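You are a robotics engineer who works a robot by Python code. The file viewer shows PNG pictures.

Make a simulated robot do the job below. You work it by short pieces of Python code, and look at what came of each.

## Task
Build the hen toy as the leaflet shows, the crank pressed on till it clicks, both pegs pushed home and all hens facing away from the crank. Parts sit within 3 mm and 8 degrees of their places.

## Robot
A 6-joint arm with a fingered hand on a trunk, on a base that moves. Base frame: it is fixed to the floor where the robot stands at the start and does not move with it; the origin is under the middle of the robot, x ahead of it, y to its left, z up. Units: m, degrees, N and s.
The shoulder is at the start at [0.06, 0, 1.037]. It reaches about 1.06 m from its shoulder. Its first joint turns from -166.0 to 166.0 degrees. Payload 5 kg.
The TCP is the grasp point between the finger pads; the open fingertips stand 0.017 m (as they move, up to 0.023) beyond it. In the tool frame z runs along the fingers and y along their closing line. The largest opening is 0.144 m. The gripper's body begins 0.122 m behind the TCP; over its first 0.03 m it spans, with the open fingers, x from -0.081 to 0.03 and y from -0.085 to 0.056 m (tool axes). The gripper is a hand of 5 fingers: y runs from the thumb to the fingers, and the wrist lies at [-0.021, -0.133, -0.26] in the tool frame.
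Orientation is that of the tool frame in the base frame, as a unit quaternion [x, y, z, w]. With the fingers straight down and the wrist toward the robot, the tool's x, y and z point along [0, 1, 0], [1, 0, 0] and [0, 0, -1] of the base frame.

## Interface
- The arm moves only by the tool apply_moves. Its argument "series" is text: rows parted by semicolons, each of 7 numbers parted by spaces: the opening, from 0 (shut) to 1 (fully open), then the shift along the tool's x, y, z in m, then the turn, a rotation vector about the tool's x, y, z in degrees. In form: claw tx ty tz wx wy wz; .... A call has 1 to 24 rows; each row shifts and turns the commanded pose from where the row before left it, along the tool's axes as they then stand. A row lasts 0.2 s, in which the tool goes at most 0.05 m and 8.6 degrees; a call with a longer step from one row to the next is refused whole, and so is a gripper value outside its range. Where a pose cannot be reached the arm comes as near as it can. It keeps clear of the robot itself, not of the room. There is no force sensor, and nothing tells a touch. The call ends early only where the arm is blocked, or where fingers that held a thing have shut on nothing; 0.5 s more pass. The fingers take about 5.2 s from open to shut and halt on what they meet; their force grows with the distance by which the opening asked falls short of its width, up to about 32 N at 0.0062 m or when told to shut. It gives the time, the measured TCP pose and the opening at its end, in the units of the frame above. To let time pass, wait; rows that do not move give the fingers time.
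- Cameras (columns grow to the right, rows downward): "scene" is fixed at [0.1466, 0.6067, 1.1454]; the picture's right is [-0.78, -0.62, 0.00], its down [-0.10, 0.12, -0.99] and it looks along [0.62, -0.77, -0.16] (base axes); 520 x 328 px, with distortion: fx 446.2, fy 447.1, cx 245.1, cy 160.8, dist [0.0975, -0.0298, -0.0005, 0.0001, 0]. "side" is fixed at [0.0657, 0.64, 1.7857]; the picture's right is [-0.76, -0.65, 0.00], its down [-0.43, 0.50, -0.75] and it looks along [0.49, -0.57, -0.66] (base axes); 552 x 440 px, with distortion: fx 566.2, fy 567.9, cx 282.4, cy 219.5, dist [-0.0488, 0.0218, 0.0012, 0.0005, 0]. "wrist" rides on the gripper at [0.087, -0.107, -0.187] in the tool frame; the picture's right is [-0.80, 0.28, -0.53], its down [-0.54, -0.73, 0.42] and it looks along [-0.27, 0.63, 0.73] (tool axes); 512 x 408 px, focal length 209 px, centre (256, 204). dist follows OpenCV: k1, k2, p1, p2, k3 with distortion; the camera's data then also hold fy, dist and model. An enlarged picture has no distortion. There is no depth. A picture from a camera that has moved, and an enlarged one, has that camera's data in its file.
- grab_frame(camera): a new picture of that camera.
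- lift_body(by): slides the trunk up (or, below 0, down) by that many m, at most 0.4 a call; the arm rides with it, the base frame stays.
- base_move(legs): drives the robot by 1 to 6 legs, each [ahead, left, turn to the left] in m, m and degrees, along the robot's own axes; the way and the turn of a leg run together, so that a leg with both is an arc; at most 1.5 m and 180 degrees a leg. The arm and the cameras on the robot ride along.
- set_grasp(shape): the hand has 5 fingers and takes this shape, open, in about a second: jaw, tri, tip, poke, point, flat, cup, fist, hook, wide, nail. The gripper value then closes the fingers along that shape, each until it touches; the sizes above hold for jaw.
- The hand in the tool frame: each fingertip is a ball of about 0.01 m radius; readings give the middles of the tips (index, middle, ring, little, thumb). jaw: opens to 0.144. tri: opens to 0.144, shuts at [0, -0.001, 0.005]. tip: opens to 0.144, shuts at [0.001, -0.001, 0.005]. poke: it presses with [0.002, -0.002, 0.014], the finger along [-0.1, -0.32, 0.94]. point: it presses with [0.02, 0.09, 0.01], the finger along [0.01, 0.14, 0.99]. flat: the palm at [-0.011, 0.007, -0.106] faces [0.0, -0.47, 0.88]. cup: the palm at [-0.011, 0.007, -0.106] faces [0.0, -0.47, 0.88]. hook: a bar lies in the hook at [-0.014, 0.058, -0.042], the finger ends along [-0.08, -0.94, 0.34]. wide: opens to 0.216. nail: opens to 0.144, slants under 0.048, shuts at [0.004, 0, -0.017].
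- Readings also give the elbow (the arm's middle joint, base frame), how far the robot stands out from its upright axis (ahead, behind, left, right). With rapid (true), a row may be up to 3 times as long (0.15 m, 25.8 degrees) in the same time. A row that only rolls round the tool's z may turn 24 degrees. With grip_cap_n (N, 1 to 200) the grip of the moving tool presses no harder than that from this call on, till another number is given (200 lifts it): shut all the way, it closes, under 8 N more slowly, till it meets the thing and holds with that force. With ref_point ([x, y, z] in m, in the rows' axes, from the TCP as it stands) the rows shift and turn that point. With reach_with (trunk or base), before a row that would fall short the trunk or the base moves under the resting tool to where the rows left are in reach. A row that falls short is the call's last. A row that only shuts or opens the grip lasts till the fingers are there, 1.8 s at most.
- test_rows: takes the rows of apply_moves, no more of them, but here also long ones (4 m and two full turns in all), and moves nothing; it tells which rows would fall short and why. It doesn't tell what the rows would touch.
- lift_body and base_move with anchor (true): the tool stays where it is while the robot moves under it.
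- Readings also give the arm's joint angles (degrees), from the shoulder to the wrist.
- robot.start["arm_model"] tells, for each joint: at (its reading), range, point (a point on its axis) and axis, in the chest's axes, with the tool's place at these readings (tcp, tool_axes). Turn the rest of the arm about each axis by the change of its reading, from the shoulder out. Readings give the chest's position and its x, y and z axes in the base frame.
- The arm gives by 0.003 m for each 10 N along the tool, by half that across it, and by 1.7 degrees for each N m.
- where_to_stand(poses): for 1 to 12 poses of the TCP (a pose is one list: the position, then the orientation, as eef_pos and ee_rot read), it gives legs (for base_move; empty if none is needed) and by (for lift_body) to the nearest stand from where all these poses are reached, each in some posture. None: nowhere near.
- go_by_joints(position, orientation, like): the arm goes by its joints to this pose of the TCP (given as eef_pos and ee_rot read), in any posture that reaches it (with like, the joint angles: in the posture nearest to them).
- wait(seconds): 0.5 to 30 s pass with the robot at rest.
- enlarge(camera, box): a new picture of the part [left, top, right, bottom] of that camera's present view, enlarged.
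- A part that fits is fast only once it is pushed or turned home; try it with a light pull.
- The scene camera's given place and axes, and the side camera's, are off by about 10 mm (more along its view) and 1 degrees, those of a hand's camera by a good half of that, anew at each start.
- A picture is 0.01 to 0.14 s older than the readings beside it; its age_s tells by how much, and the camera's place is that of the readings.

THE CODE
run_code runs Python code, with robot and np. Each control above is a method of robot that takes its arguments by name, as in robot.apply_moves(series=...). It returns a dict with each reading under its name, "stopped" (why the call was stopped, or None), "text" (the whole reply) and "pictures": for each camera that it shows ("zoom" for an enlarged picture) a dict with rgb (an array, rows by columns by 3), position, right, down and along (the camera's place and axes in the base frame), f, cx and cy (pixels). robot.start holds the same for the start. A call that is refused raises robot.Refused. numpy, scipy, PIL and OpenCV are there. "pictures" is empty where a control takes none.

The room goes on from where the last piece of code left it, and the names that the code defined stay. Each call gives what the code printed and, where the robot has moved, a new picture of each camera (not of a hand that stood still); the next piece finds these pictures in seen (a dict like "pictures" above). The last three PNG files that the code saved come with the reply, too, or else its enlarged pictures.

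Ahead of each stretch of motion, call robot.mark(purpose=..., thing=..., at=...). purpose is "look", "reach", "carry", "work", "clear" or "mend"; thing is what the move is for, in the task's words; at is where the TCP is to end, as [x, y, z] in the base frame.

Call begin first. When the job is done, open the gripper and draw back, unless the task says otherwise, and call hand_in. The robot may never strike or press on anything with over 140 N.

Request:
begin()

```text
The code runs in /workdir/runs/start0.
time: 0.0
eef_pos: [0.4385, -0.2571, 1.1626]
ee_rot: [0.707, 0.707, 0.001, -0.001]
finger_gap: 0.1438
shape: jaw
fingertips: [[0.0085, 0.081, 0.0048], [-0.0157, 0.0821, 0.0056], [-0.0389, 0.0829, -0.0002], [-0.0602, 0.0809, -0.0256], [0.0001, -0.0825, 0.0033]]
joint angles: [48.7, -12.8, 0.0, 103.5, 7.7, 77.8, -77.3]
elbow: [0.0344, 0.0303, 1.3862]
trunk travel left (down, up): [-0.446, 0.144]
robot x, y, heading: [-0.0003, -0.0023, -0.0]
stands out: [0.546, 0.319, 0.319, 0.346]
chest position: [-0.0001, 0.0, 1.0362]
chest axes: [[1.0, 0.0, -0.0002], [0.0, 1.0, 0.0001], [0.0002, -0.0001, 1.0]]
at 0 s; pictures: scene, wrist, side
```

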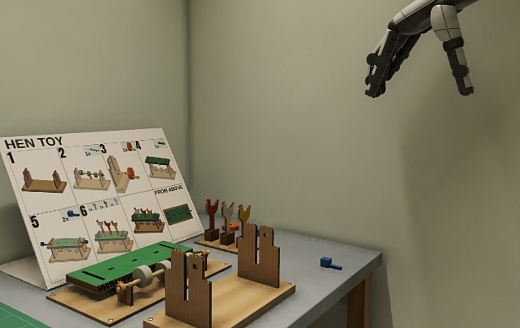

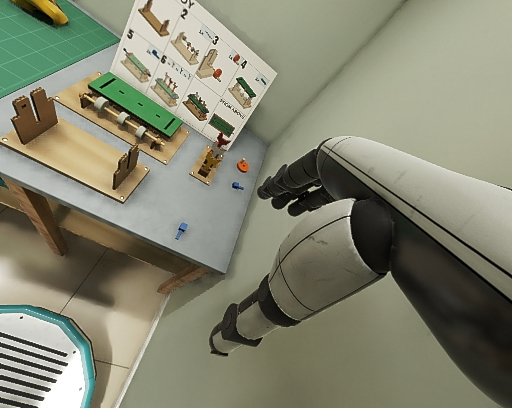

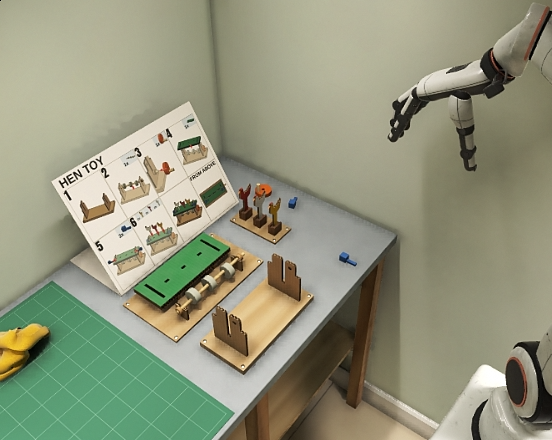

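```python
from PIL import Image
import cv2, os, json
print({k:(v if k not in('pictures',) else list(v)) for k,v in robot.start.items()})
def save(p,name): Image.fromarray(p['rgb']).save(name)
r=robot.enlarge(camera='scene',box=[0,120,210,300]); print(r['text']); p=r['pictures']['zoom']; print(p['rgb'].shape,{k:v for k,v in p.items() if k!='rgb'})
save(p,'a.png')
r=robot.enlarge(camera='side',box=[45,95,245,300]); save(r['pictures']['zoom'],'b.png')
```

```text
{'stopped': None, 'text': 'time: 0.0\neef_pos: [0.4385, -0.2571, 1.1626]\nee_rot: [0.707, 0.707, 0.001, -0.001]\nfinger_gap: 0.1438\nshape: jaw\nfingertips: [[0.0085, 0.081, 0.0048], [-0.0157, 0.0821, 0.0056], [-0.0389, 0.0829, -0.0002], [-0.0602, 0.0809, -0.0256], [0.0001, -0.0825, 0.0033]]\njoint angles: [48.7, -12.8, 0.0, 103.5, 7.7, 77.8, -77.3]\nelbow: [0.0344, 0.0303, 1.3862]\ntrunk travel left (down, up): [-0.446, 0.144]\nrobot x, y, heading: [-0.0003, -0.0023, -0.0]\nstands out: [0.546, 0.319, 0.319, 0.346]\nchest position: [-0.0001, 0.0, 1.0362]\nchest axes: [[1.0, 0.0, -0.0002], [0.0, 1.0, 0.0001], [0.0002, -0.0001, 1.0]]', 'time': 0.0, 'eef_pos': [0.4385, -0.2571, 1.1626], 'ee_rot': [0.707, 0.707, 0.001, -0.001], 'finger_gap': 0.1438, 'shape': 'jaw', 'fingertips': [[0.0085, 0.081, 0.0048], [-0.0157, 0.0821, 0.0056], [-0.0389, 0.0829, -0.0002], [-0.0602, 0.0809, -0.0256], [0.0001, -0.0825, 0.0033]], 'joint angles': [48.7, -12.8, 0.0, 103.5, 7.7, 77.8, -77.3], 'elbow': [0.0344, 0.0303, 1.3862], 'trunk travel left (down, up)': [-0.446, 0.144], 'robot x, y, heading': [-0.0003, -0.0023, -0.0], 'stands out': [0.546, 0.319, 0.319, 0.346], 'chest position': [-0.0001, 0.0, 1.0362], 'chest axes': [[1.0, 0.0, -0.0002], [0.0, 1.0, 0.0001], [0.0002, -0.0001, 1.0]], 'pictures': ['scene', 'wrist', 'side'], 'arm_model':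 {'at': [48.69, -12.76, 0.0, 103.54, 7.68, 77.84, -77.33], 'range': [[-164.0, 164.0], [-84.0, 118.0], [0.0, 0.0], [2.0, 147.0], [-164.0, 164.0], [-164.0, 164.0], [-172.0, 172.0]], 'point': [[0.0598, 0.0001, -0.1714], [0.0597, 0.0001, 0.0003], [0.0442, 0.0178, 0.1038], [0.0333, 0.0302, 0.3539], [0.1203, -0.0688, 0.3913], [0.3044, -0.2783, 0.3876], [0.3466, -0.2784, 0.3317]], 'axis': [[0.0002, -0.0001, -1.0], [0.7512, 0.6601, 0.0001], [0.0, 0.0, 0.0], [0.7512, 0.6601, 0.0001], [0.6601, -0.7511, -0.0133], [0.9758, 0.1897, 0.1091], [0.6019, -0.0002, -0.7985]], 'slides': [False, False, False, False, False, False, False], 'tcp': [0.4378, -0.2571, 0.1274], 'tool_axes': [[0.0002, 1.0, 0.0], [1.0, -0.0002, 0.0002], [0.0002, 0.0, -1.0]]}}
1.84 times; it has an f, cx and cy of its own
(327, 520, 3) {'position': array([0.1466, 0.6067, 1.1454]), 'right': array([-0.7809, -0.6247,  0.    ]), 'down': array([-0.0985,  0.1231, -0.9875]), 'along': array([ 0.6169, -0.7711, -0.1577]), 'f': 819.2, 'cx': 492.4, 'cy': 74.5, 'age_s': 0.039}
at 0 s; pictures: a.png, b.png
```

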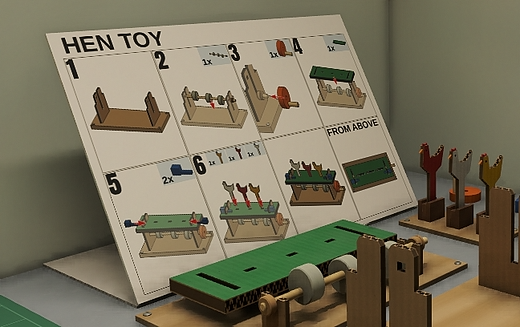

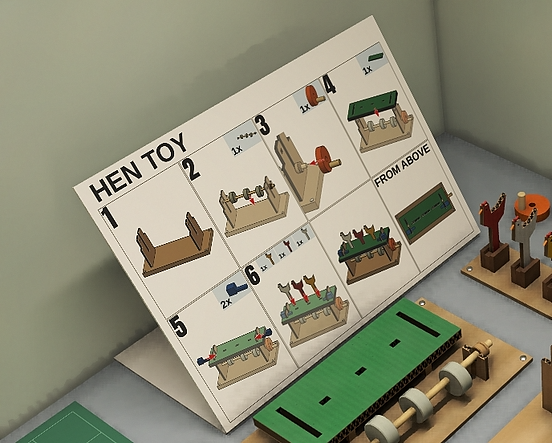

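```python
def zoom(cam,box,name=None,up=1):
    r=robot.enlarge(camera=cam,box=box); p=r['pictures']['zoom']
    if name:
        im=Image.fromarray(p['rgb'])
        if up!=1: im=im.resize((int(im.width*up),int(im.height*up)),Image.LANCZOS)
        im.save(name)
    return p
def mont(ps,name,cols=2,up=1):
    ims=[Image.fromarray(p['rgb'] if isinstance(p,dict) else p) for p in ps]
    w=max(i.width for i in ims);h=max(i.height for i in ims)
    rows=(len(ims)+cols-1)//cols
    M=Image.new('RGB',(w*cols,h*rows))
    for k,i in enumerate(ims): M.paste(i,((k%cols)*w,(k//cols)*h))
    if up!=1: M=M.resize((int(M.width*up),int(M.height*up)),Image.LANCZOS)
    M.save(name)
def zc(cam,cx,cy,z=6):
    W,H={'scene':(520,328),'side':(552,440),'wrist':(512,408)}[cam]
    w=W/z/2;h=H/z/2
    cx=min(max(cx,w),W-w); cy=min(max(cy,h),H-h)
    return zoom(cam,[int(round(cx-w)),int(round(cy-h)),int(round(cx+w)),int(round(cy+h))])
ps=[zc('scene',x,y) for x,y in [(44,176),(90,170),(130,168),(160,162)]]
mont(ps,'a.png',up=1.5)
ps=[zc('scene',x,y) for x,y in [(62,238),(108,226),(148,216),(175,205)]]
mont(ps,'b.png',up=1.5)
```

```text
at 0 s; pictures: a.png, b.png
```

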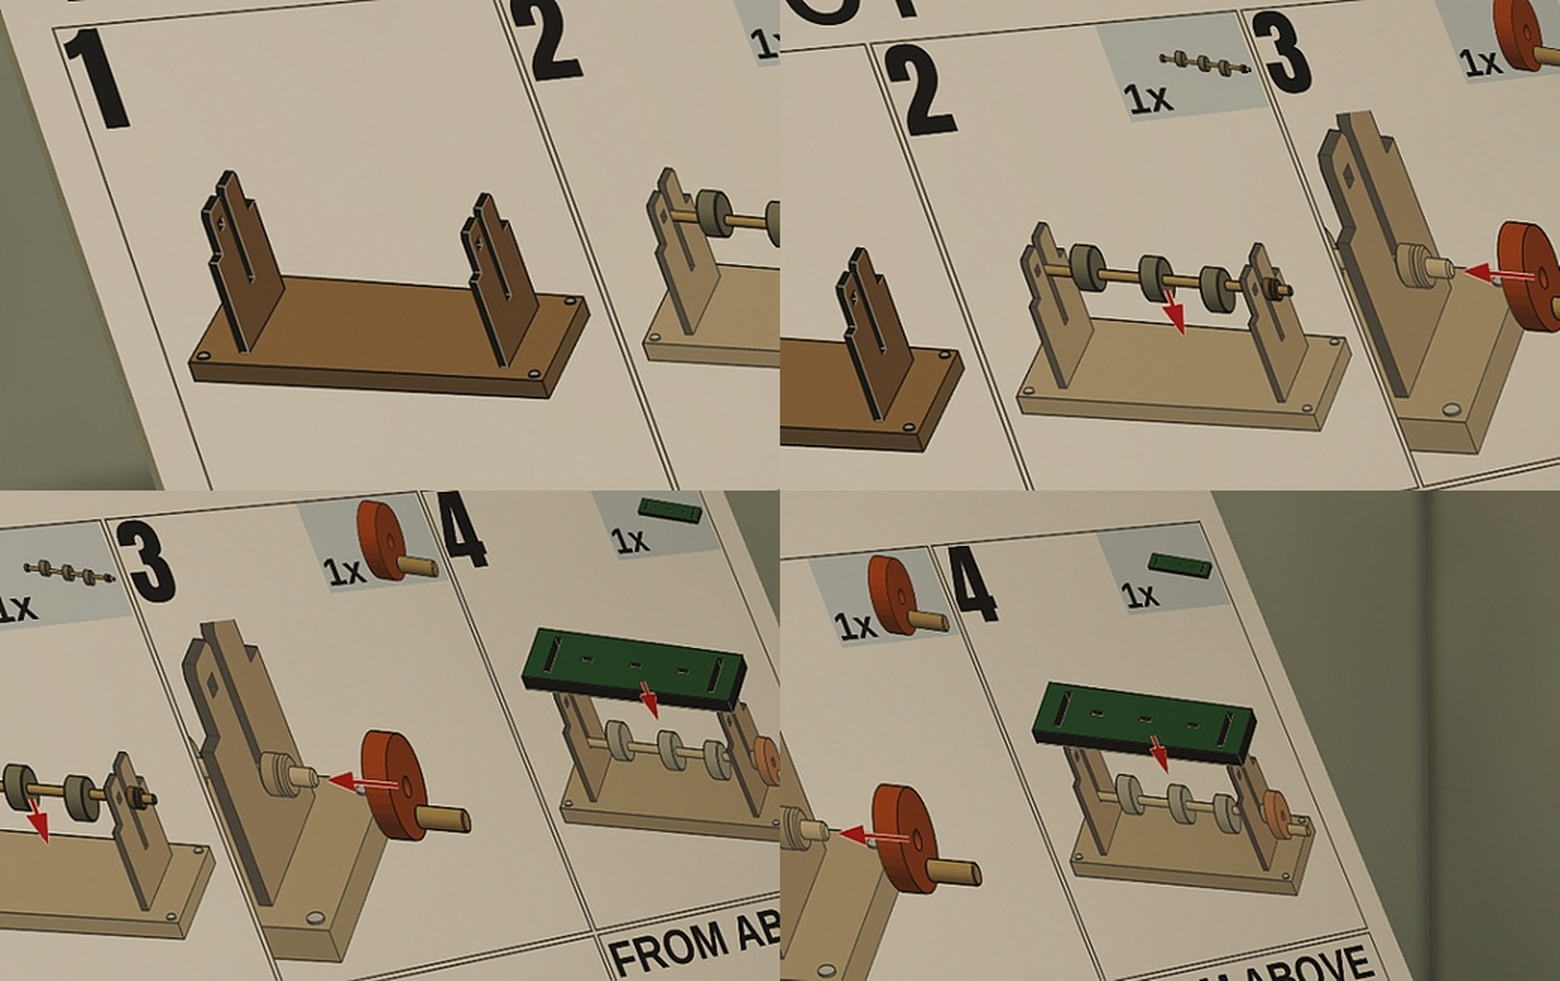

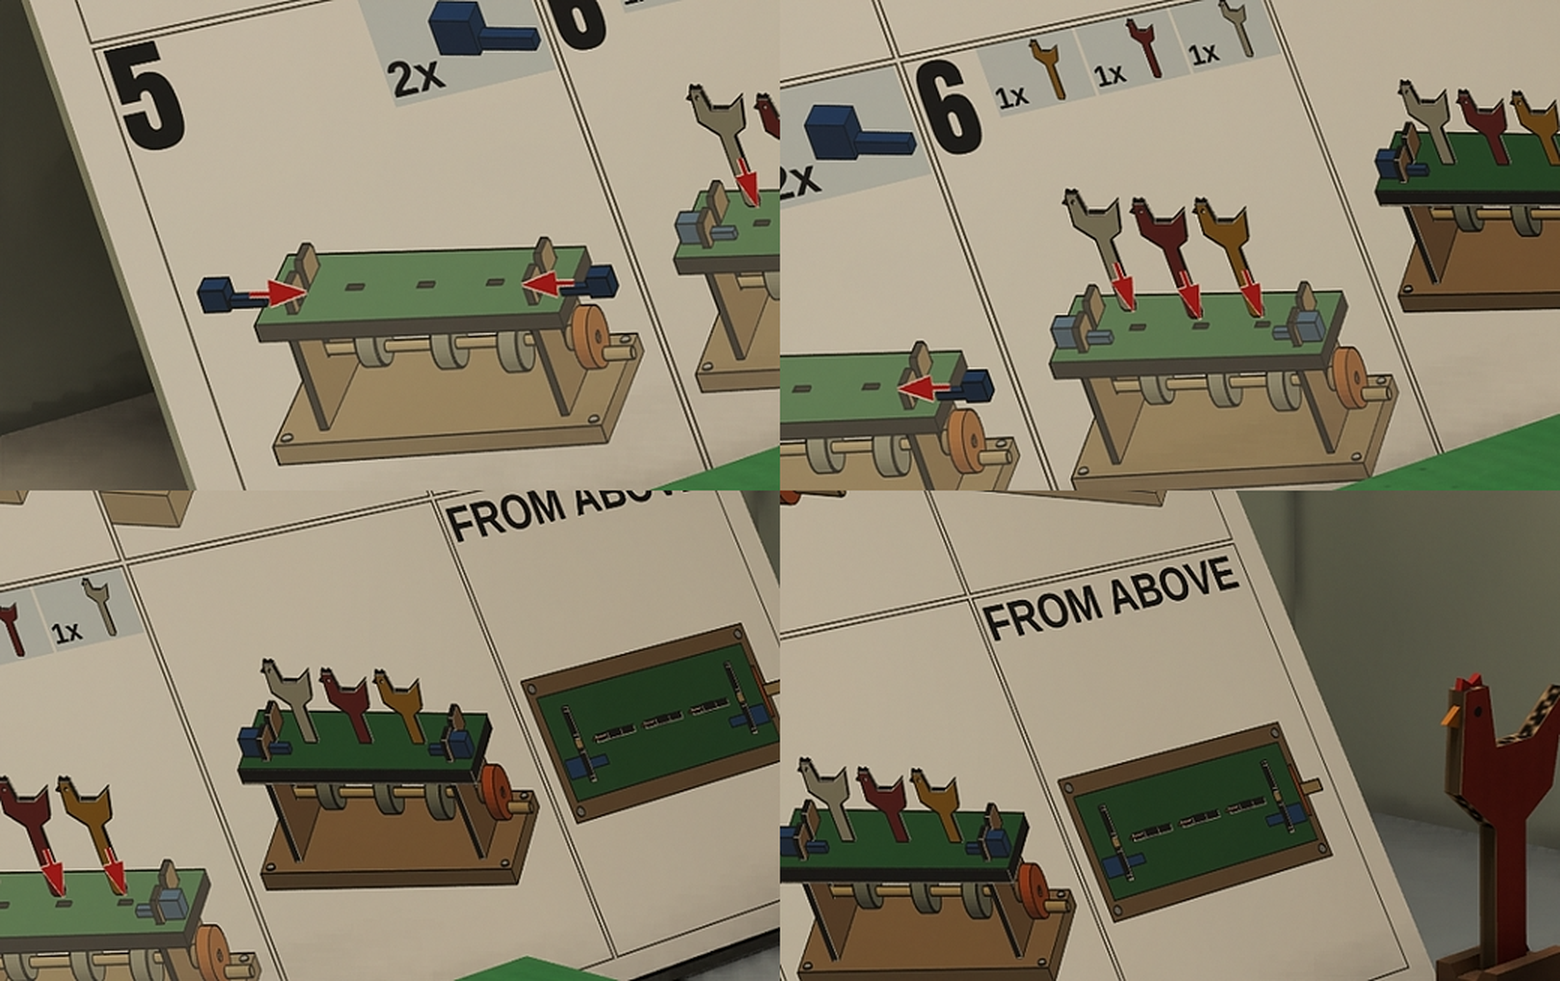

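```python
ps=[zc('side',x,y,z) for x,y,z in [(255,310,4),(185,285,3.4),(265,210,6),(335,250,6)]]
mont(ps,'a.png',up=1.5)
ps=[zc('scene',x,y,z) for x,y,z in [(220,275,3),(130,280,3),(228,222,6),(325,262,6)]]
mont(ps,'b.png',up=1.5)
ps=[zc('wrist',x,y,z) for x,y,z in [(80,145,3),(125,115,3.5),(220,165,6),(182,230,6)]]
mont(ps,'c.png',up=1.5)
```

```text
at 0 s; pictures: a.png, b.png, c.png
```

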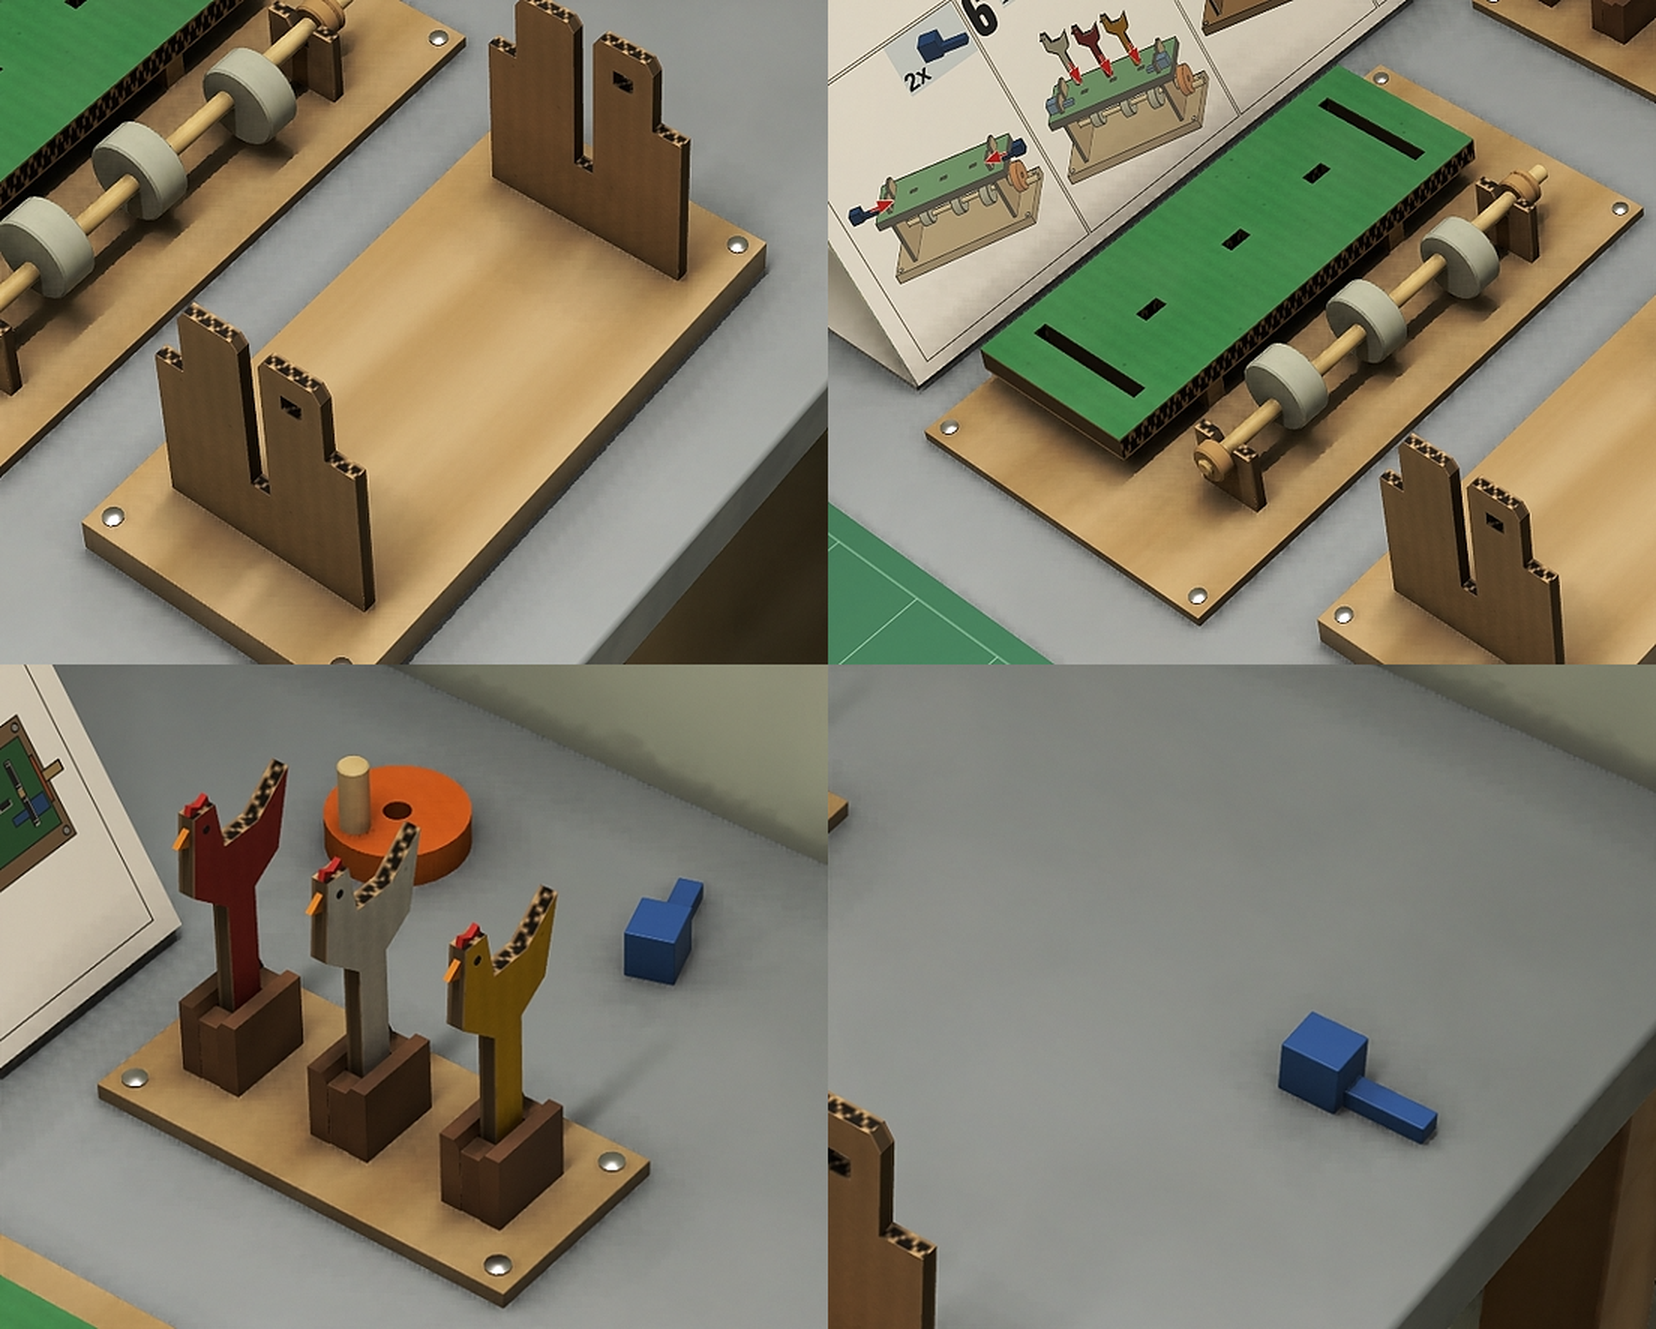

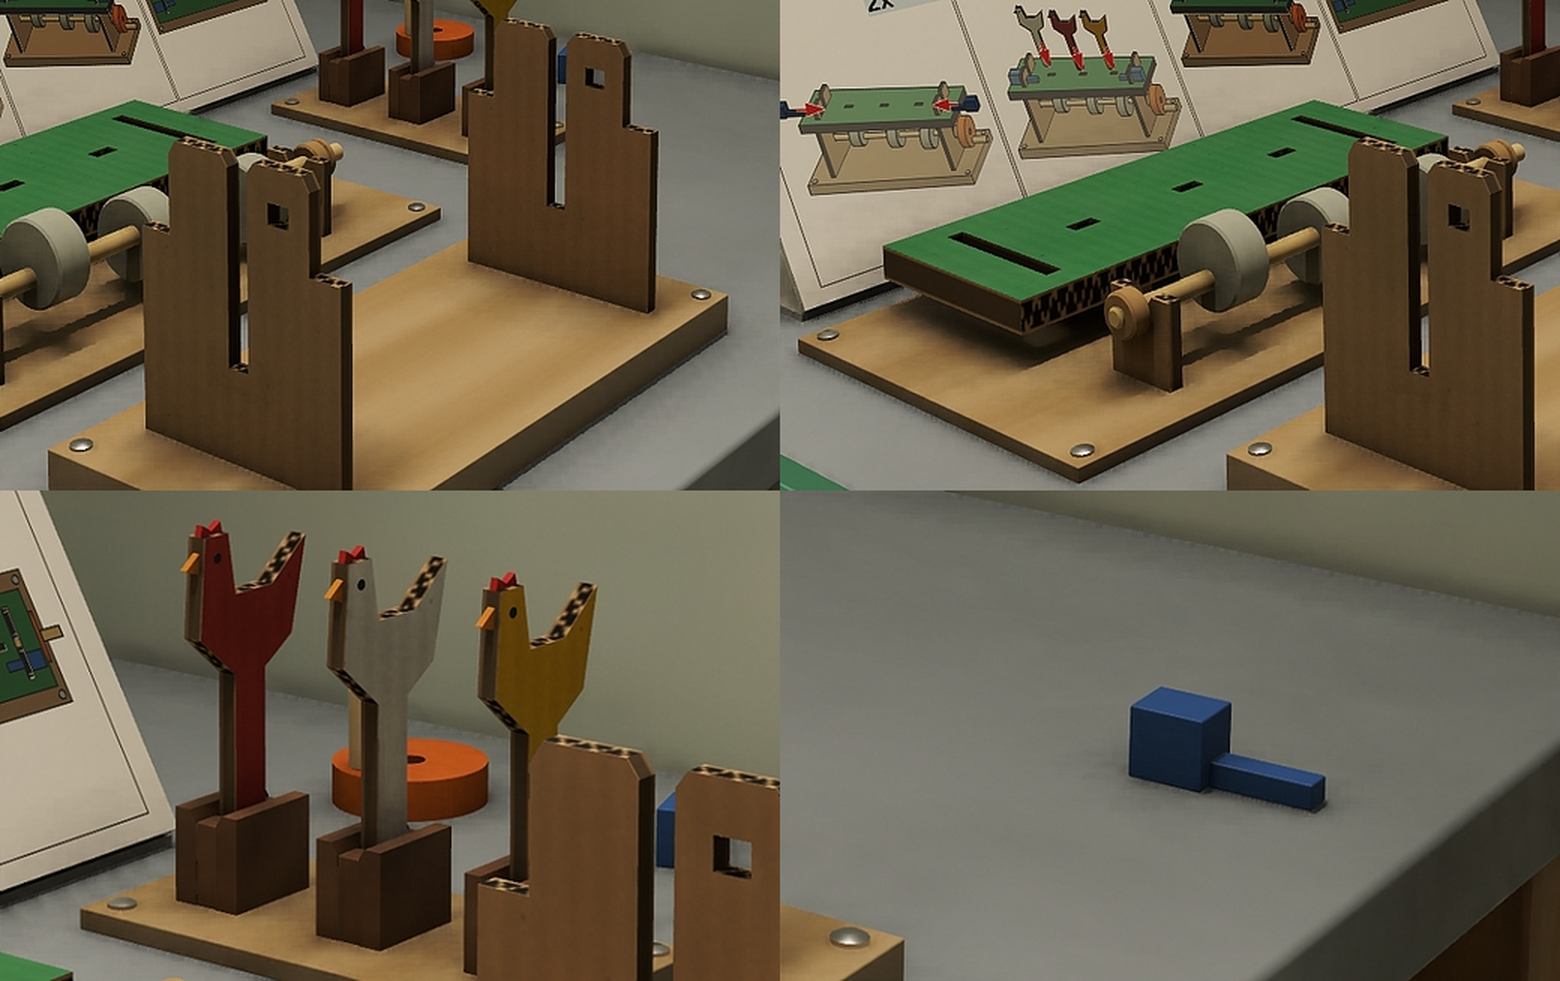

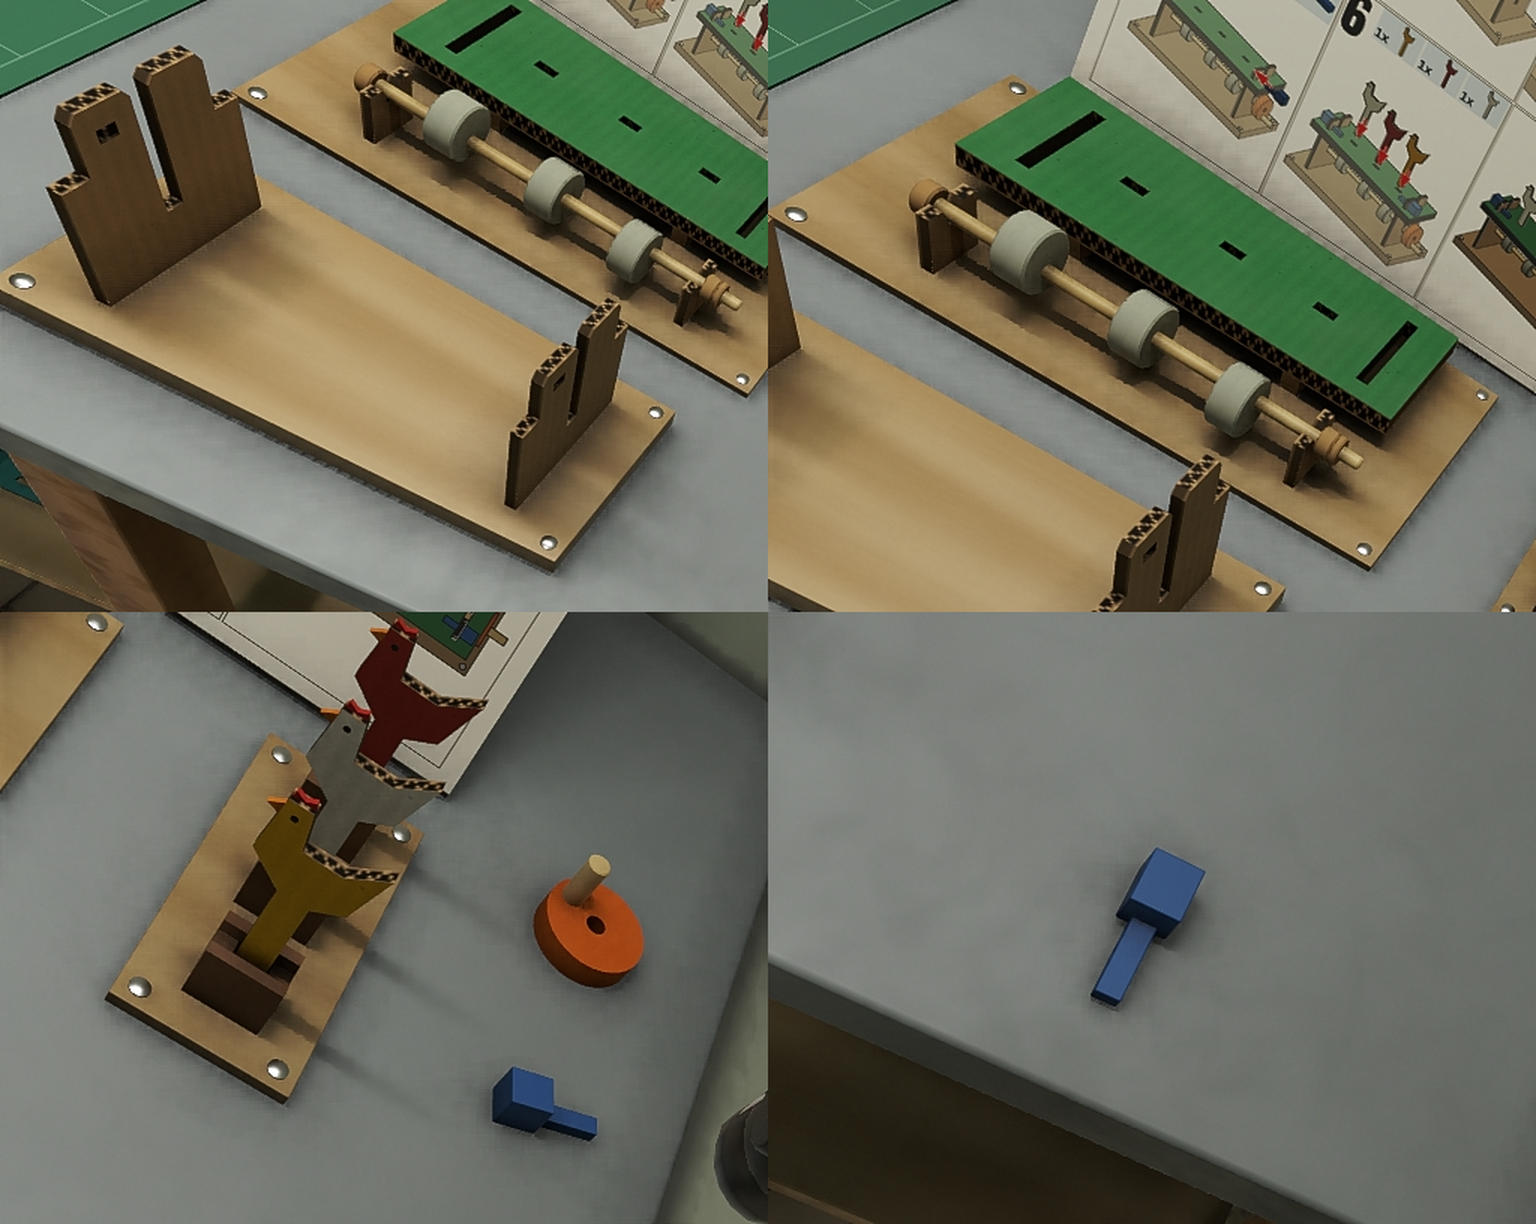

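```python
import time, pickle
from scipy.spatial.transform import Rotation as Rot
from scipy.optimize import least_squares
SZ={'scene':(520,328),'side':(552,440),'wrist':(512,408)}
F0={'scene':446.2,'side':566.2,'wrist':209.}
def mosaic(cam,box,z=6):
    W,H=SZ[cam]; w=int(round(W/z)); h=int(round(H/z))
    l,t,r,b=box
    nx=max(1,int(np.ceil((r-l-w)/(w*0.85)))+1); ny=max(1,int(np.ceil((b-t-h)/(h*0.85)))+1)
    ps=[]
    for y in np.linspace(t,max(t,b-h),ny):
        for x in np.linspace(l,max(l,r-w),nx):
            x=int(min(max(x,0),W-w));y=int(min(max(y,0),H-h))
            ps.append(zoom(cam,[x,y,x+w,y+h]))
    f=F0[cam]*z
    x0=min(-p['cx']/p['f'] for p in ps);x1=max((p['rgb'].shape[1]-p['cx'])/p['f'] for p in ps)
    y0=min(-p['cy']/p['f'] for p in ps);y1=max((p['rgb'].shape[0]-p['cy'])/p['f'] for p in ps)
    cx=-x0*f;cy=-y0*f;MW=int((x1-x0)*f);MH=int((y1-y0)*f)
    acc=np.zeros((MH,MW,3),np.float32);ws=np.zeros((MH,MW),np.float32)
    for p in ps:
        s=f/p['f']; A=np.array([[s,0,cx-s*p['cx']],[0,s,cy-s*p['cy']]])
        hh,ww=p['rgb'].shape[:2]
        wt=np.outer(np.minimum(np.arange(hh),np.arange(hh)[::-1]).clip(0,30),np.minimum(np.arange(ww),np.arange(ww)[::-1]).clip(0,30)).astype(np.float32)
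        wi=cv2.warpAffine(wt,A,(MW,MH)); im=cv2.warpAffine(p['rgb'].astype(np.float32),A,(MW,MH),flags=cv2.INTER_CUBIC,borderMode=cv2.BORDER_REPLICATE)
        acc+=im*wi[...,None]; ws+=wi
    rgb=(acc/np.maximum(ws,1e-6)[...,None]).clip(0,255).astype(np.uint8)
    p=ps[0]
    return dict(cam=cam,rgb=rgb,f=f,cx=cx,cy=cy,position=np.array(p['position']),R=np.array([p['right'],p['down'],p['along']]).T)
t=time.time()
M={}
M['side0']=mosaic('side',[115,170,375,385])
M['scene0']=mosaic('scene',[35,190,355,328])
M['wrist0']=mosaic('wrist',[0,60,265,250])
print(time.time()-t,[m['rgb'].shape for m in M.values()])
for k,m in M.items(): print(k,m['position'],m['R']); save(m,k+'.png')
print({k:v for k,v in robot.start['pictures']['wrist'].items() if k!='rgb'})
```

```text
26.78815460205078 [(1301, 1570, 3), (818, 1900, 3), (1138, 1588, 3)]
side0 [0.0657 0.64   1.7857] [[-0.7616 -0.4268  0.4877]
 [-0.6481  0.5015 -0.5731]
 [ 0.     -0.7525 -0.6586]]
scene0 [0.1466 0.6067 1.1454] [[-0.7809 -0.0985  0.6169]
 [-0.6247  0.1231 -0.7711]
 [ 0.     -0.9875 -0.1577]]
wrist0 [ 0.3329 -0.1701  1.3509] [[ 0.2843 -0.7263  0.6258]
 [-0.7968 -0.542  -0.2672]
 [ 0.5332 -0.4227 -0.7328]]
{'position': array([ 0.3329, -0.1701,  1.3509]), 'right': array([ 0.2843, -0.7968,  0.5332]), 'down': array([-0.7263, -0.542 , -0.4227]), 'along': array([ 0.6258, -0.2672, -0.7328]), 'f': 209.3, 'cx': 256.0, 'cy': 204.0, 'age_s': 0.043}
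at 0 s; pictures: side0.png, scene0.png, wrist0.png
```

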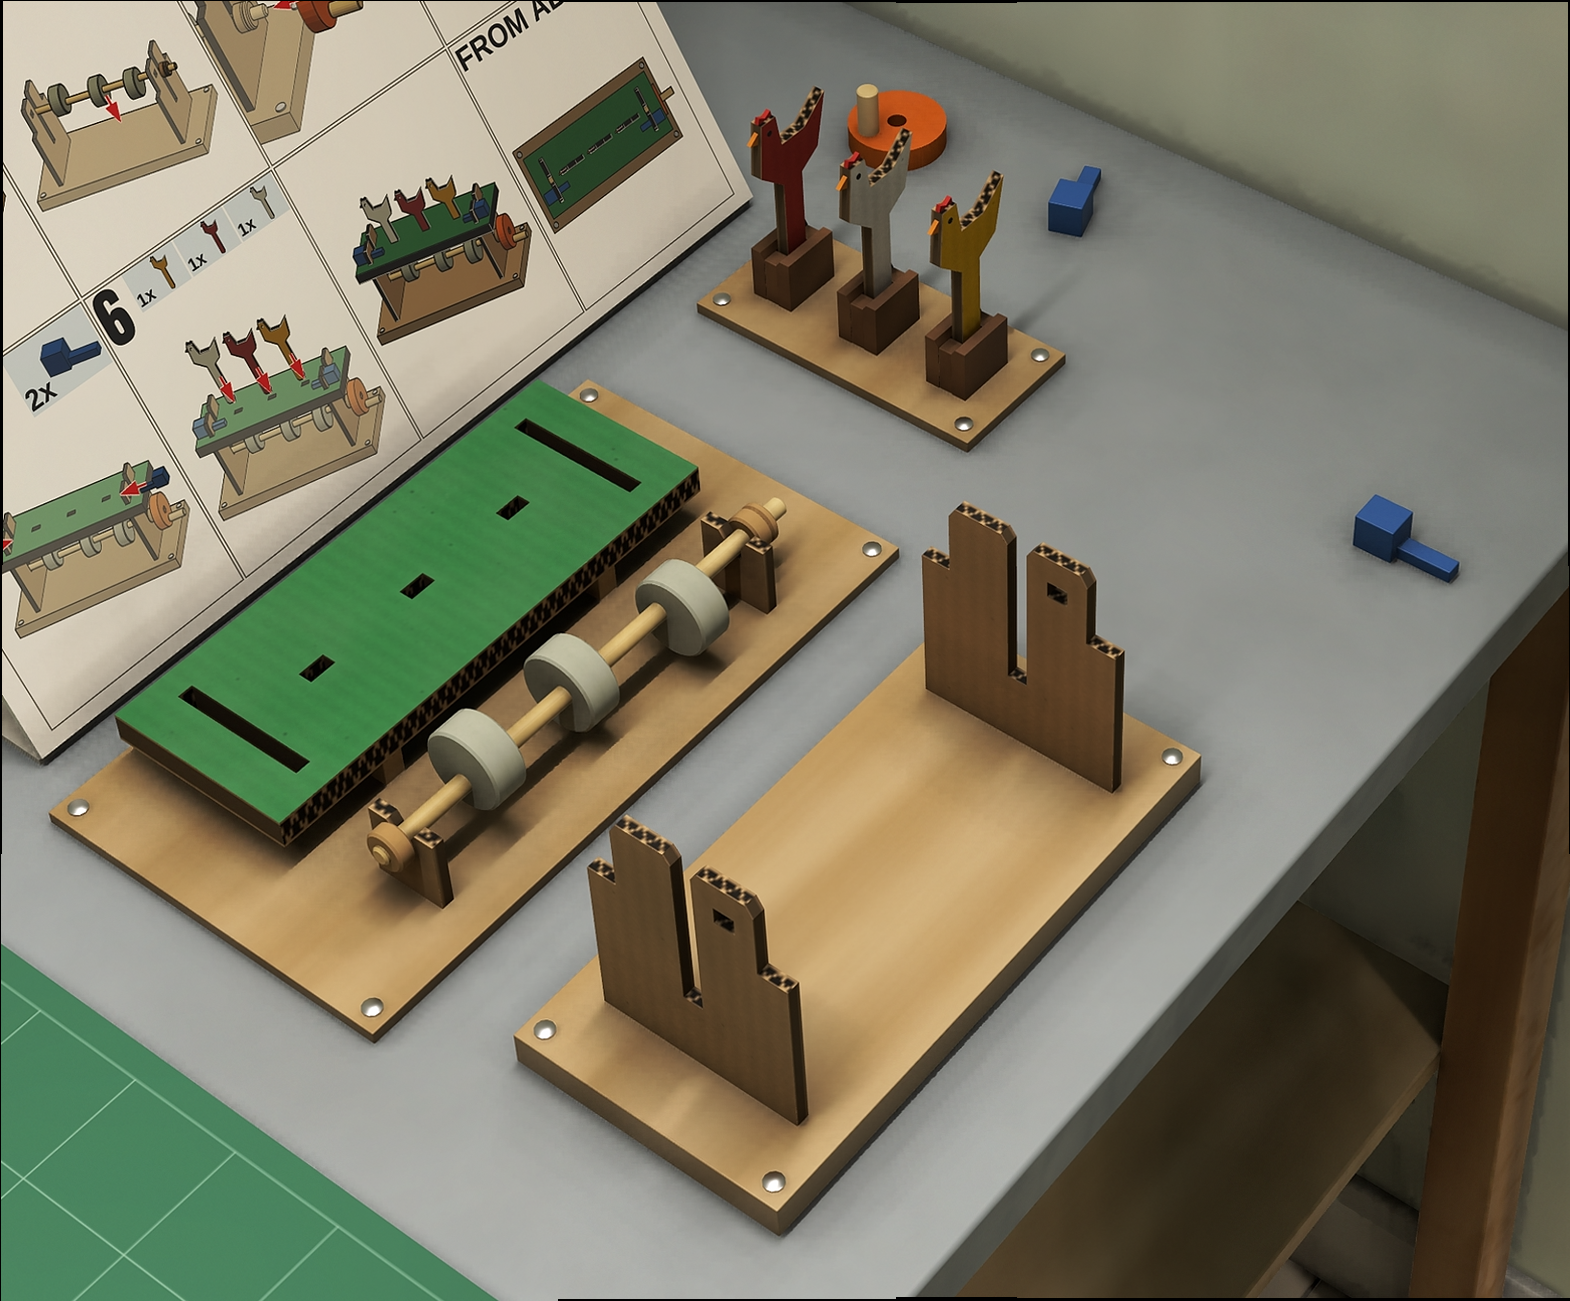

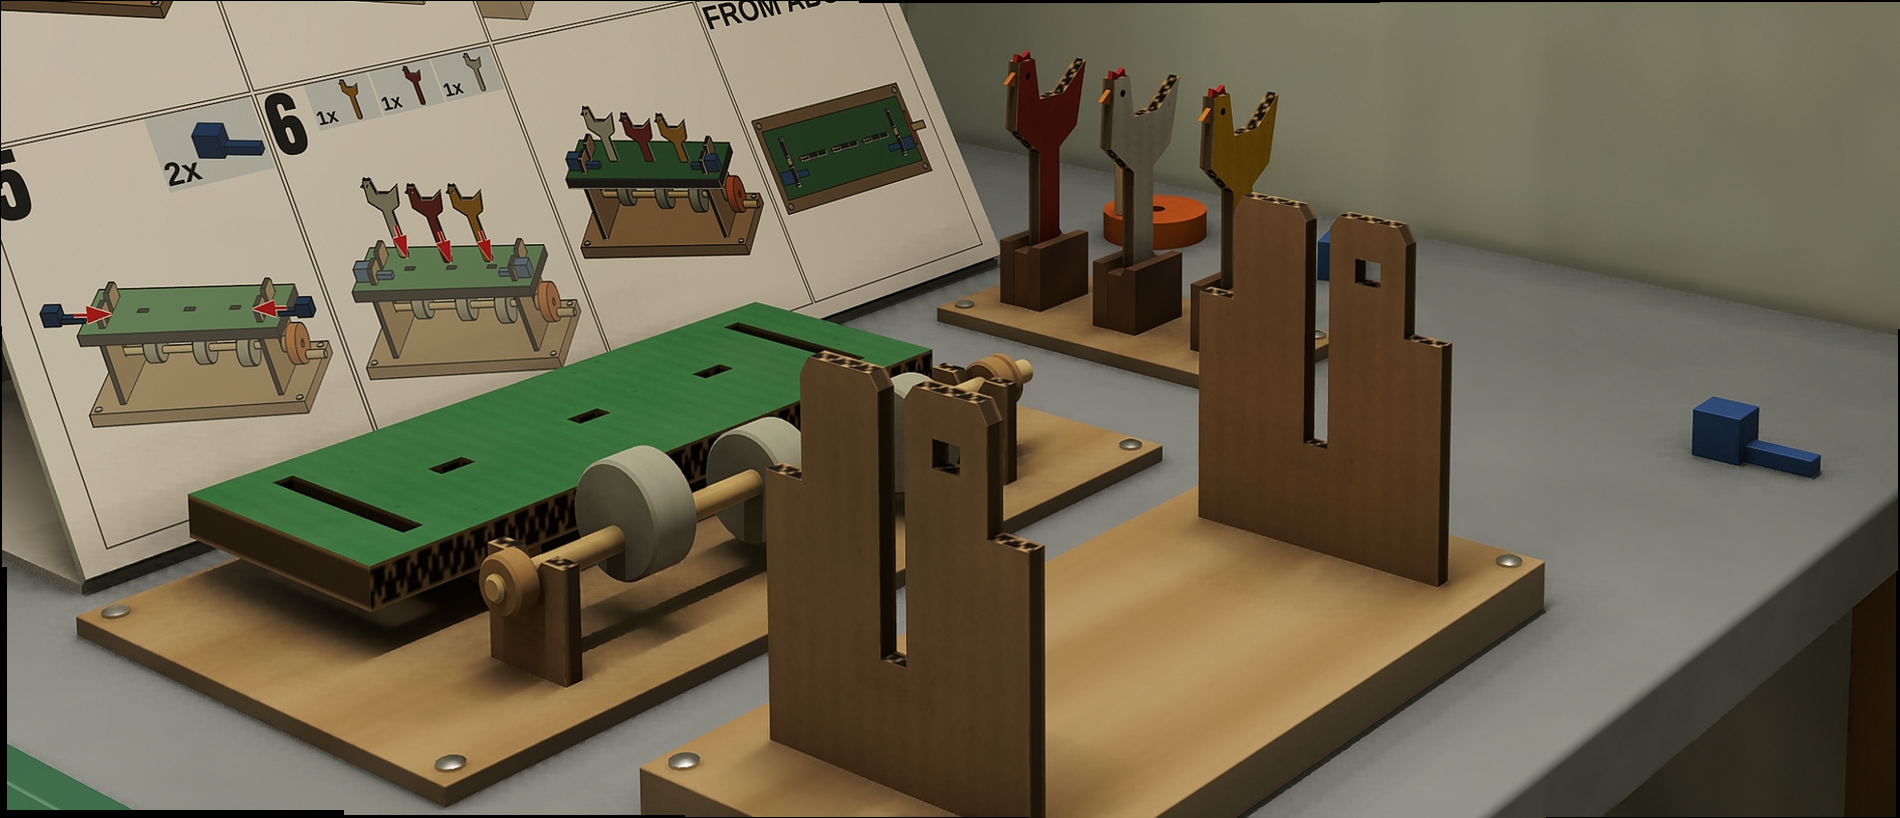

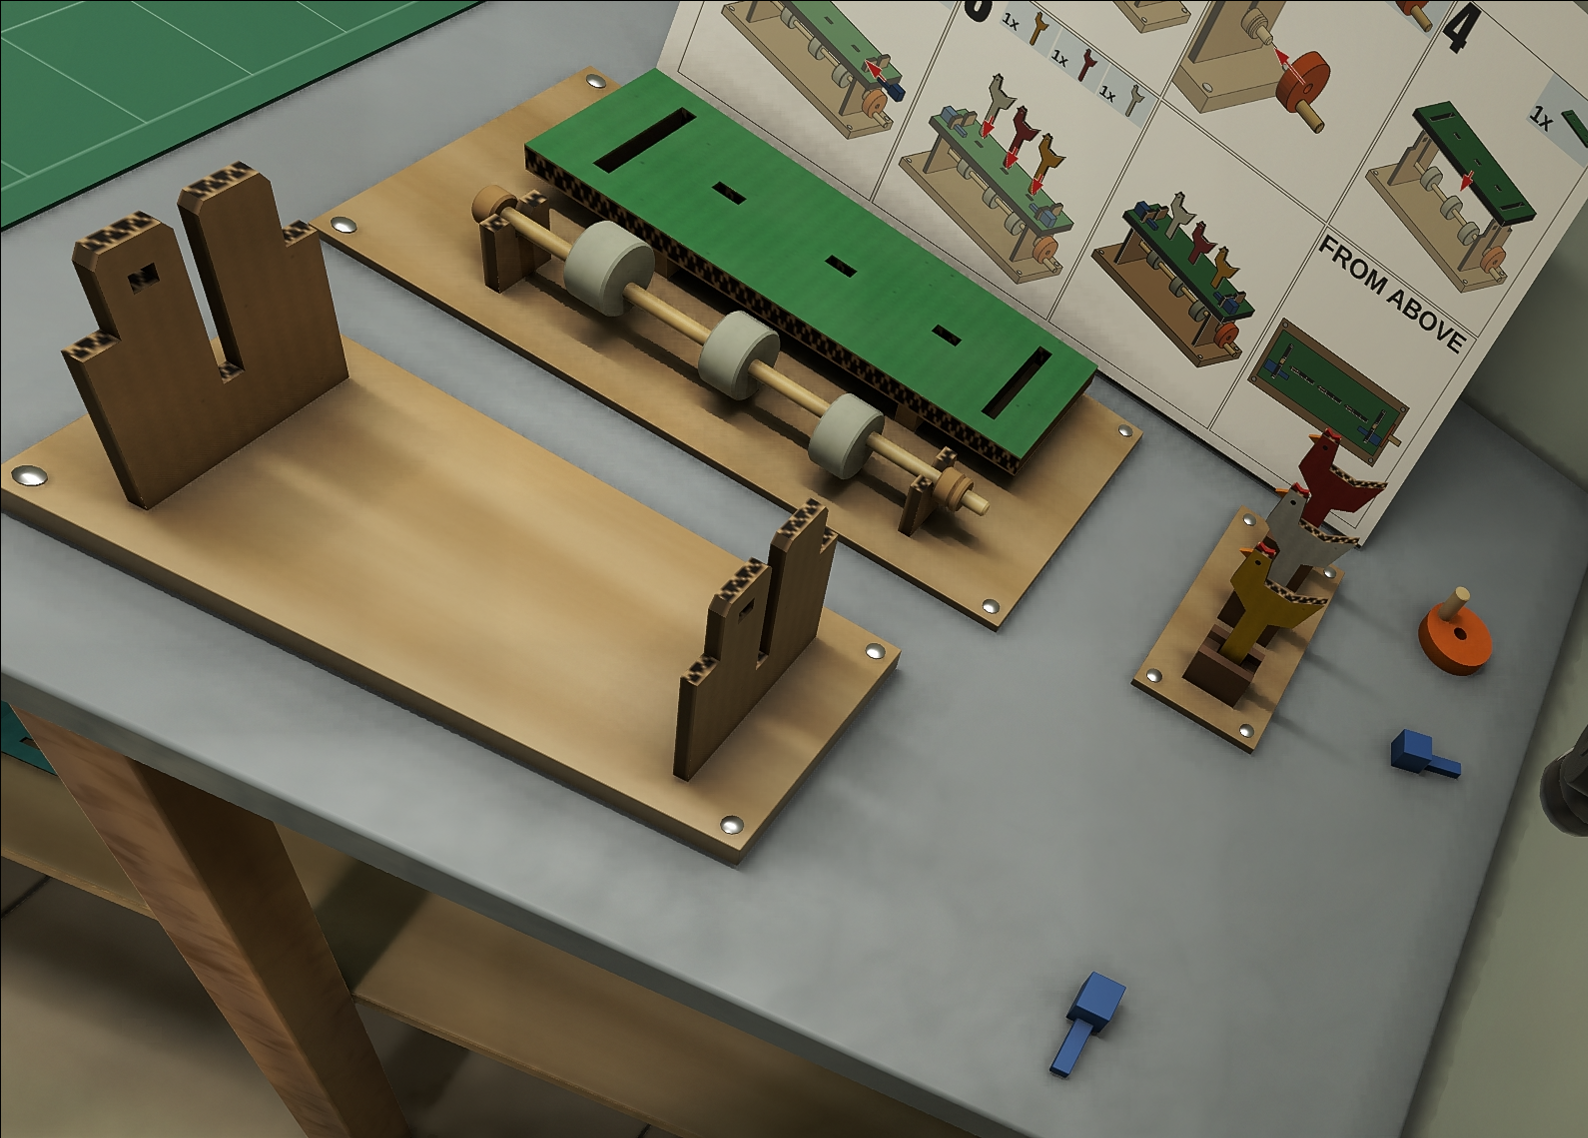

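```python
obs={'side0':dict(FfL=(544,1029),FnL=(773,1182),FnR=(1172,757),PfL=(78,807),PnL=(371,1008),PnR=(871,549),PfR=(589,395),HfL=(721,299),HnL=(963,424),HnR=(1040,355),FcfL=(515,1038),FcnL=(779,1213),FcnR=(1201,755),PcfL=(50,813),PcnL=(374,1035),PcnR=(899,547),PcfR=(587,379),DfL=(116,717),DnL=(280,821),DnR=(699,467),DfR=(540,380),dL=(317,668),dM=(417,586),dR=(512,507),crk=(897,120),crp=(867,90),p1=(1383,512),p2=(1070,193),hL=(723,920),hR=(1056,594),wLnb=(802,1124),wRnb=(1114,792)),
'scene0':dict(FfL=(684,761),FnR=(1509,561),PfL=(116,611),PnL=(450,763),PnR=(1130,444),HfL=(964,303),FcfL=(641,769),FcnR=(1544,562),PcfL=(77,618),PcnL=(444,788),PcnR=(1162,447),DfL=(189,494),DnL=(370,566),DnR=(932,350),DfR=(756,302),dL=(451,465),dM=(588,416),dR=(712,371),crk=(1158,208),p1=(1726,409),hL=(946,457),hR=(1367,272),wRnb=(1439,585)),
'wrist0':dict(FnL=(29,475),FnR=(732,825),FfR=(875,651),PnL=(343,225),PfL=(595,81),PnR=(990,606),PfR=(1125,431),HnL=(1154,676),HnR=(1246,731),HfL=(1249,520),FcnR=(738,851),PcnR=(997,626),PcfR=(1143,430),PcfL=(590,66),DnL=(526,144),DfL=(656,68),DfR=(1097,368),DnR=(1019,458),dL=(729,192),dM=(841,266),dR=(946,335),crk=(1460,633),crp=(1462,594),p1=(1102,990),p2=(1417,745))}
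def orth(R):
    u,s,vt=np.linalg.svd(R); return u@vt
for m in M.values(): m['R']=orth(m['R'])
CC={c:np.zeros(6) for c in SZ}   # corrections in the camera's frame
def campose(m,cc=None):
    c=(cc or CC)[m['cam']]
    pos=m['position']+m['R']@c[:3]; R=m['R']@Rot.from_rotvec(c[3:]).as_matrix()
    d=m.get('d')
    if d is not None: pos=pos+d[:3]; R=Rot.from_rotvec(d[3:]).as_matrix()@R
    return pos,R
def proj(m,X,cc=None):
    p,R=campose(m,cc); Y=(np.asarray(X,float)-p)@R
    return np.stack([m['f']*Y[...,0]/Y[...,2]+m['cx'],m['f']*Y[...,1]/Y[...,2]+m['cy']],-1)
def ray(m,uv):
    p,R=campose(m); d=R@np.array([(uv[0]-m['cx'])/m['f'],(uv[1]-m['cy'])/m['f'],1]); return p,d/np.linalg.norm(d)
def tri(lst):
    A=np.zeros((3,3));b=np.zeros(3)
    for k,uv in lst:
        p,d=ray(M[k],uv); Q=np.eye(3)-np.outer(d,d);A+=Q;b+=Q@p
    X=np.linalg.solve(A,b); return X,[np.round(proj(M[k],X)-uv,1) for k,uv in lst]
def onplane(k,uv,n,c):
    p,d=ray(M[k],uv); n=np.array(n,float); return p+d*(c-n@p)/(n@d)
names=[n for n in sorted({n for o in obs.values() for n in o}) if sum(n in o for o in obs.values())>1]
X0=np.array([tri([(k,o[n]) for k,o in obs.items() if n in o])[0] for n in names])
groups=[['FfL','FnL','FnR'],['PfL','PnL','PnR','PfR'],['HfL','HnL','HnR'],['DfL','DnL','DnR','DfR','dL','dM','dR'],['PcfL','PcnL','PcnR','PcfR'],['hL','hR']]
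def res(v):
    cc={c:v[6*i:6*i+6] for i,c in enumerate(SZ)}; X=dict(zip(names,v[18:].reshape(-1,3))); r=[]
    for k,o in obs.items():
        for n in o:
            if n in X: r+=list(proj(M[k],X[n],cc)-o[n])
    for c in cc:
        s=0.6 if c=='wrist' else 1
        r+=list(cc[c][:3]/(np.array([.006,.006,.012])*s))+list(cc[c][3:]/(0.011*s))
    for g in groups:
        z=np.array([X[n][2] for n in g]); r+=list((z-z.mean())/0.0002)
    return np.array(r)
s=least_squares(res,np.r_[np.zeros(18),X0.ravel()],x_scale=0.01)
for i,c in enumerate(SZ): CC[c]=s.x[6*i:6*i+6].copy(); print(c,np.round(CC[c][:3]*1e3,1),np.round(np.degrees(CC[c][3:]),2))
PT=dict(zip(names,s.x[18:].reshape(-1,3)))
np.set_printoptions(precision=4,suppress=True,linewidth=160)
for n in names: print(n,PT[n],[np.round(proj(M[k],PT[n])-o[n],1) for k,o in obs.items() if n in o])
```

```text
scene [4.6 1.3 1.3] [ 1.16 -0.79 -0.5 ]
side [  2.7  -1.1 -10.5] [ 0.04 -0.14  0.34]
wrist [-0.7 -2.2  5.6] [-0.61  0.67  0.08]
DfL [0.8832 0.2062 0.8297] [array([-0.3, -1.7]), array([0.1, 0.3]), array([-1.3,  0.4])]
DfR [ 0.8968 -0.0278  0.8297] [array([-1.,  0.]), array([ 1.5, -0. ]), array([-0. , -1.3])]
DnL [0.7951 0.2006 0.8298] [array([-0.1,  0.9]), array([-0.2, -0.5]), array([0.3, 0.6])]
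DnR [ 0.8083 -0.0327  0.8298] [array([-0.9,  0.6]), array([ 0.4, -0.5]), array([0.2, 0.5])]
FcfL [0.6696 0.2035 0.8113] [array([ 0.2, -0. ]), array([-0.1, -0. ])]
FcnR [ 0.5655 -0.0559  0.8107] [array([0.1, 0.2]), array([0.8, 0.4]), array([ 0.4, -1.4])]
FfL [0.6644 0.1941 0.8115] [array([ 0.8, -0.2]), array([-0.6,  0.2])]
FnL [0.5591 0.1885 0.8115] [array([-0.1,  0. ]), array([0. , 0.1])]
FnR [ 0.5732 -0.0479  0.8115] [array([ 0.4, -0.7]), array([0.3, 0.5]), array([-0.2, -0.8])]
HfL [ 0.898  -0.1365  0.8017] [array([-0. , -0.4]), array([0.3, 1.4]), array([ 0.3, -0.7])]
HnL [ 0.7621 -0.1444  0.8016] [array([ 0.6, -0.2]), array([-0.2, -0.9])]
HnR [ 0.7652 -0.1989  0.8016] [array([ 0.4, -0.1]), array([-0.1, -0.5])]
PcfL [0.8872 0.2408 0.8012] [array([-0.1,  0.3]), array([ 0. , -0.7]), array([-0.2,  0.2])]
PcfR [ 0.9063 -0.0612  0.8013] [array([-0.7, -0.1]), array([-0.2,  1.2])]
PcnL [0.7158 0.2306 0.8013] [array([-1. , -0.3]), array([0.7, 0.6])]
PcnR [ 0.7342 -0.0716  0.8012] [array([-0.2,  0.8]), array([ 0.1, -0.9]), array([0.2, 0.1])]
PfL [0.88   0.2326 0.8025] [array([0.6, 0.7]), array([-0.3, -0.2]), array([ 0.6, -0.3])]
PfR [ 0.897  -0.0542  0.8024] [array([ 0.4, -0.2]), array([-0.2, -0.6])]
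PnL [0.7242 0.2234 0.8025] [array([ 1. , -0.5]), array([-0.5,  0.6]), array([ 0.2, -0.6])]
PnR [ 0.7416 -0.063   0.8025] [array([ 0.4, -0.2]), array([0.1, 0.4]), array([ 0.1, -0.7])]
crk [ 0.918  -0.2774  0.8078] [array([ 1. , -0.5]), array([-1.3, -0.2]), array([-0.6,  0.8])]
crp [ 0.9238 -0.2632  0.8307] [array([0.1, 0.2]), array([ 0.2, -0.2])]
dL [0.8431 0.1413 0.8298] [array([-0.5,  0.3]), array([-0.1,  0.1]), array([0.1, 0.9])]
dM [0.8464 0.0867 0.8297] [array([-0.3, -0. ]), array([ 0.2, -0.2]), array([-0.1,  0.2])]
dR [0.8498 0.0323 0.8298] [array([-0.2,  0.5]), array([ 0.1, -0.1]), array([0.4, 0. ])]
hL [0.5947 0.1675 0.9027] [array([0.4, 0.3]), array([-0.3, -0.5])]
hR [ 0.6058 -0.0175  0.9028] [array([-0.1, -0.3]), array([0. , 0.6])]
p1 [ 0.5883 -0.2057  0.8125] [array([-0.7,  0.3]), array([-1.6, -1.2]), array([-0.4,  3.1])]
p2 [ 0.8185 -0.284   0.811 ] [array([0.3, 0.5]), array([ 0.5, -0.6])]
wRnb [ 0.579  -0.0195  0.8117] [array([-0.5, -0.1]), array([0.4, 0. ])]
at 0 s; pictures: none, as the robot has not moved
```

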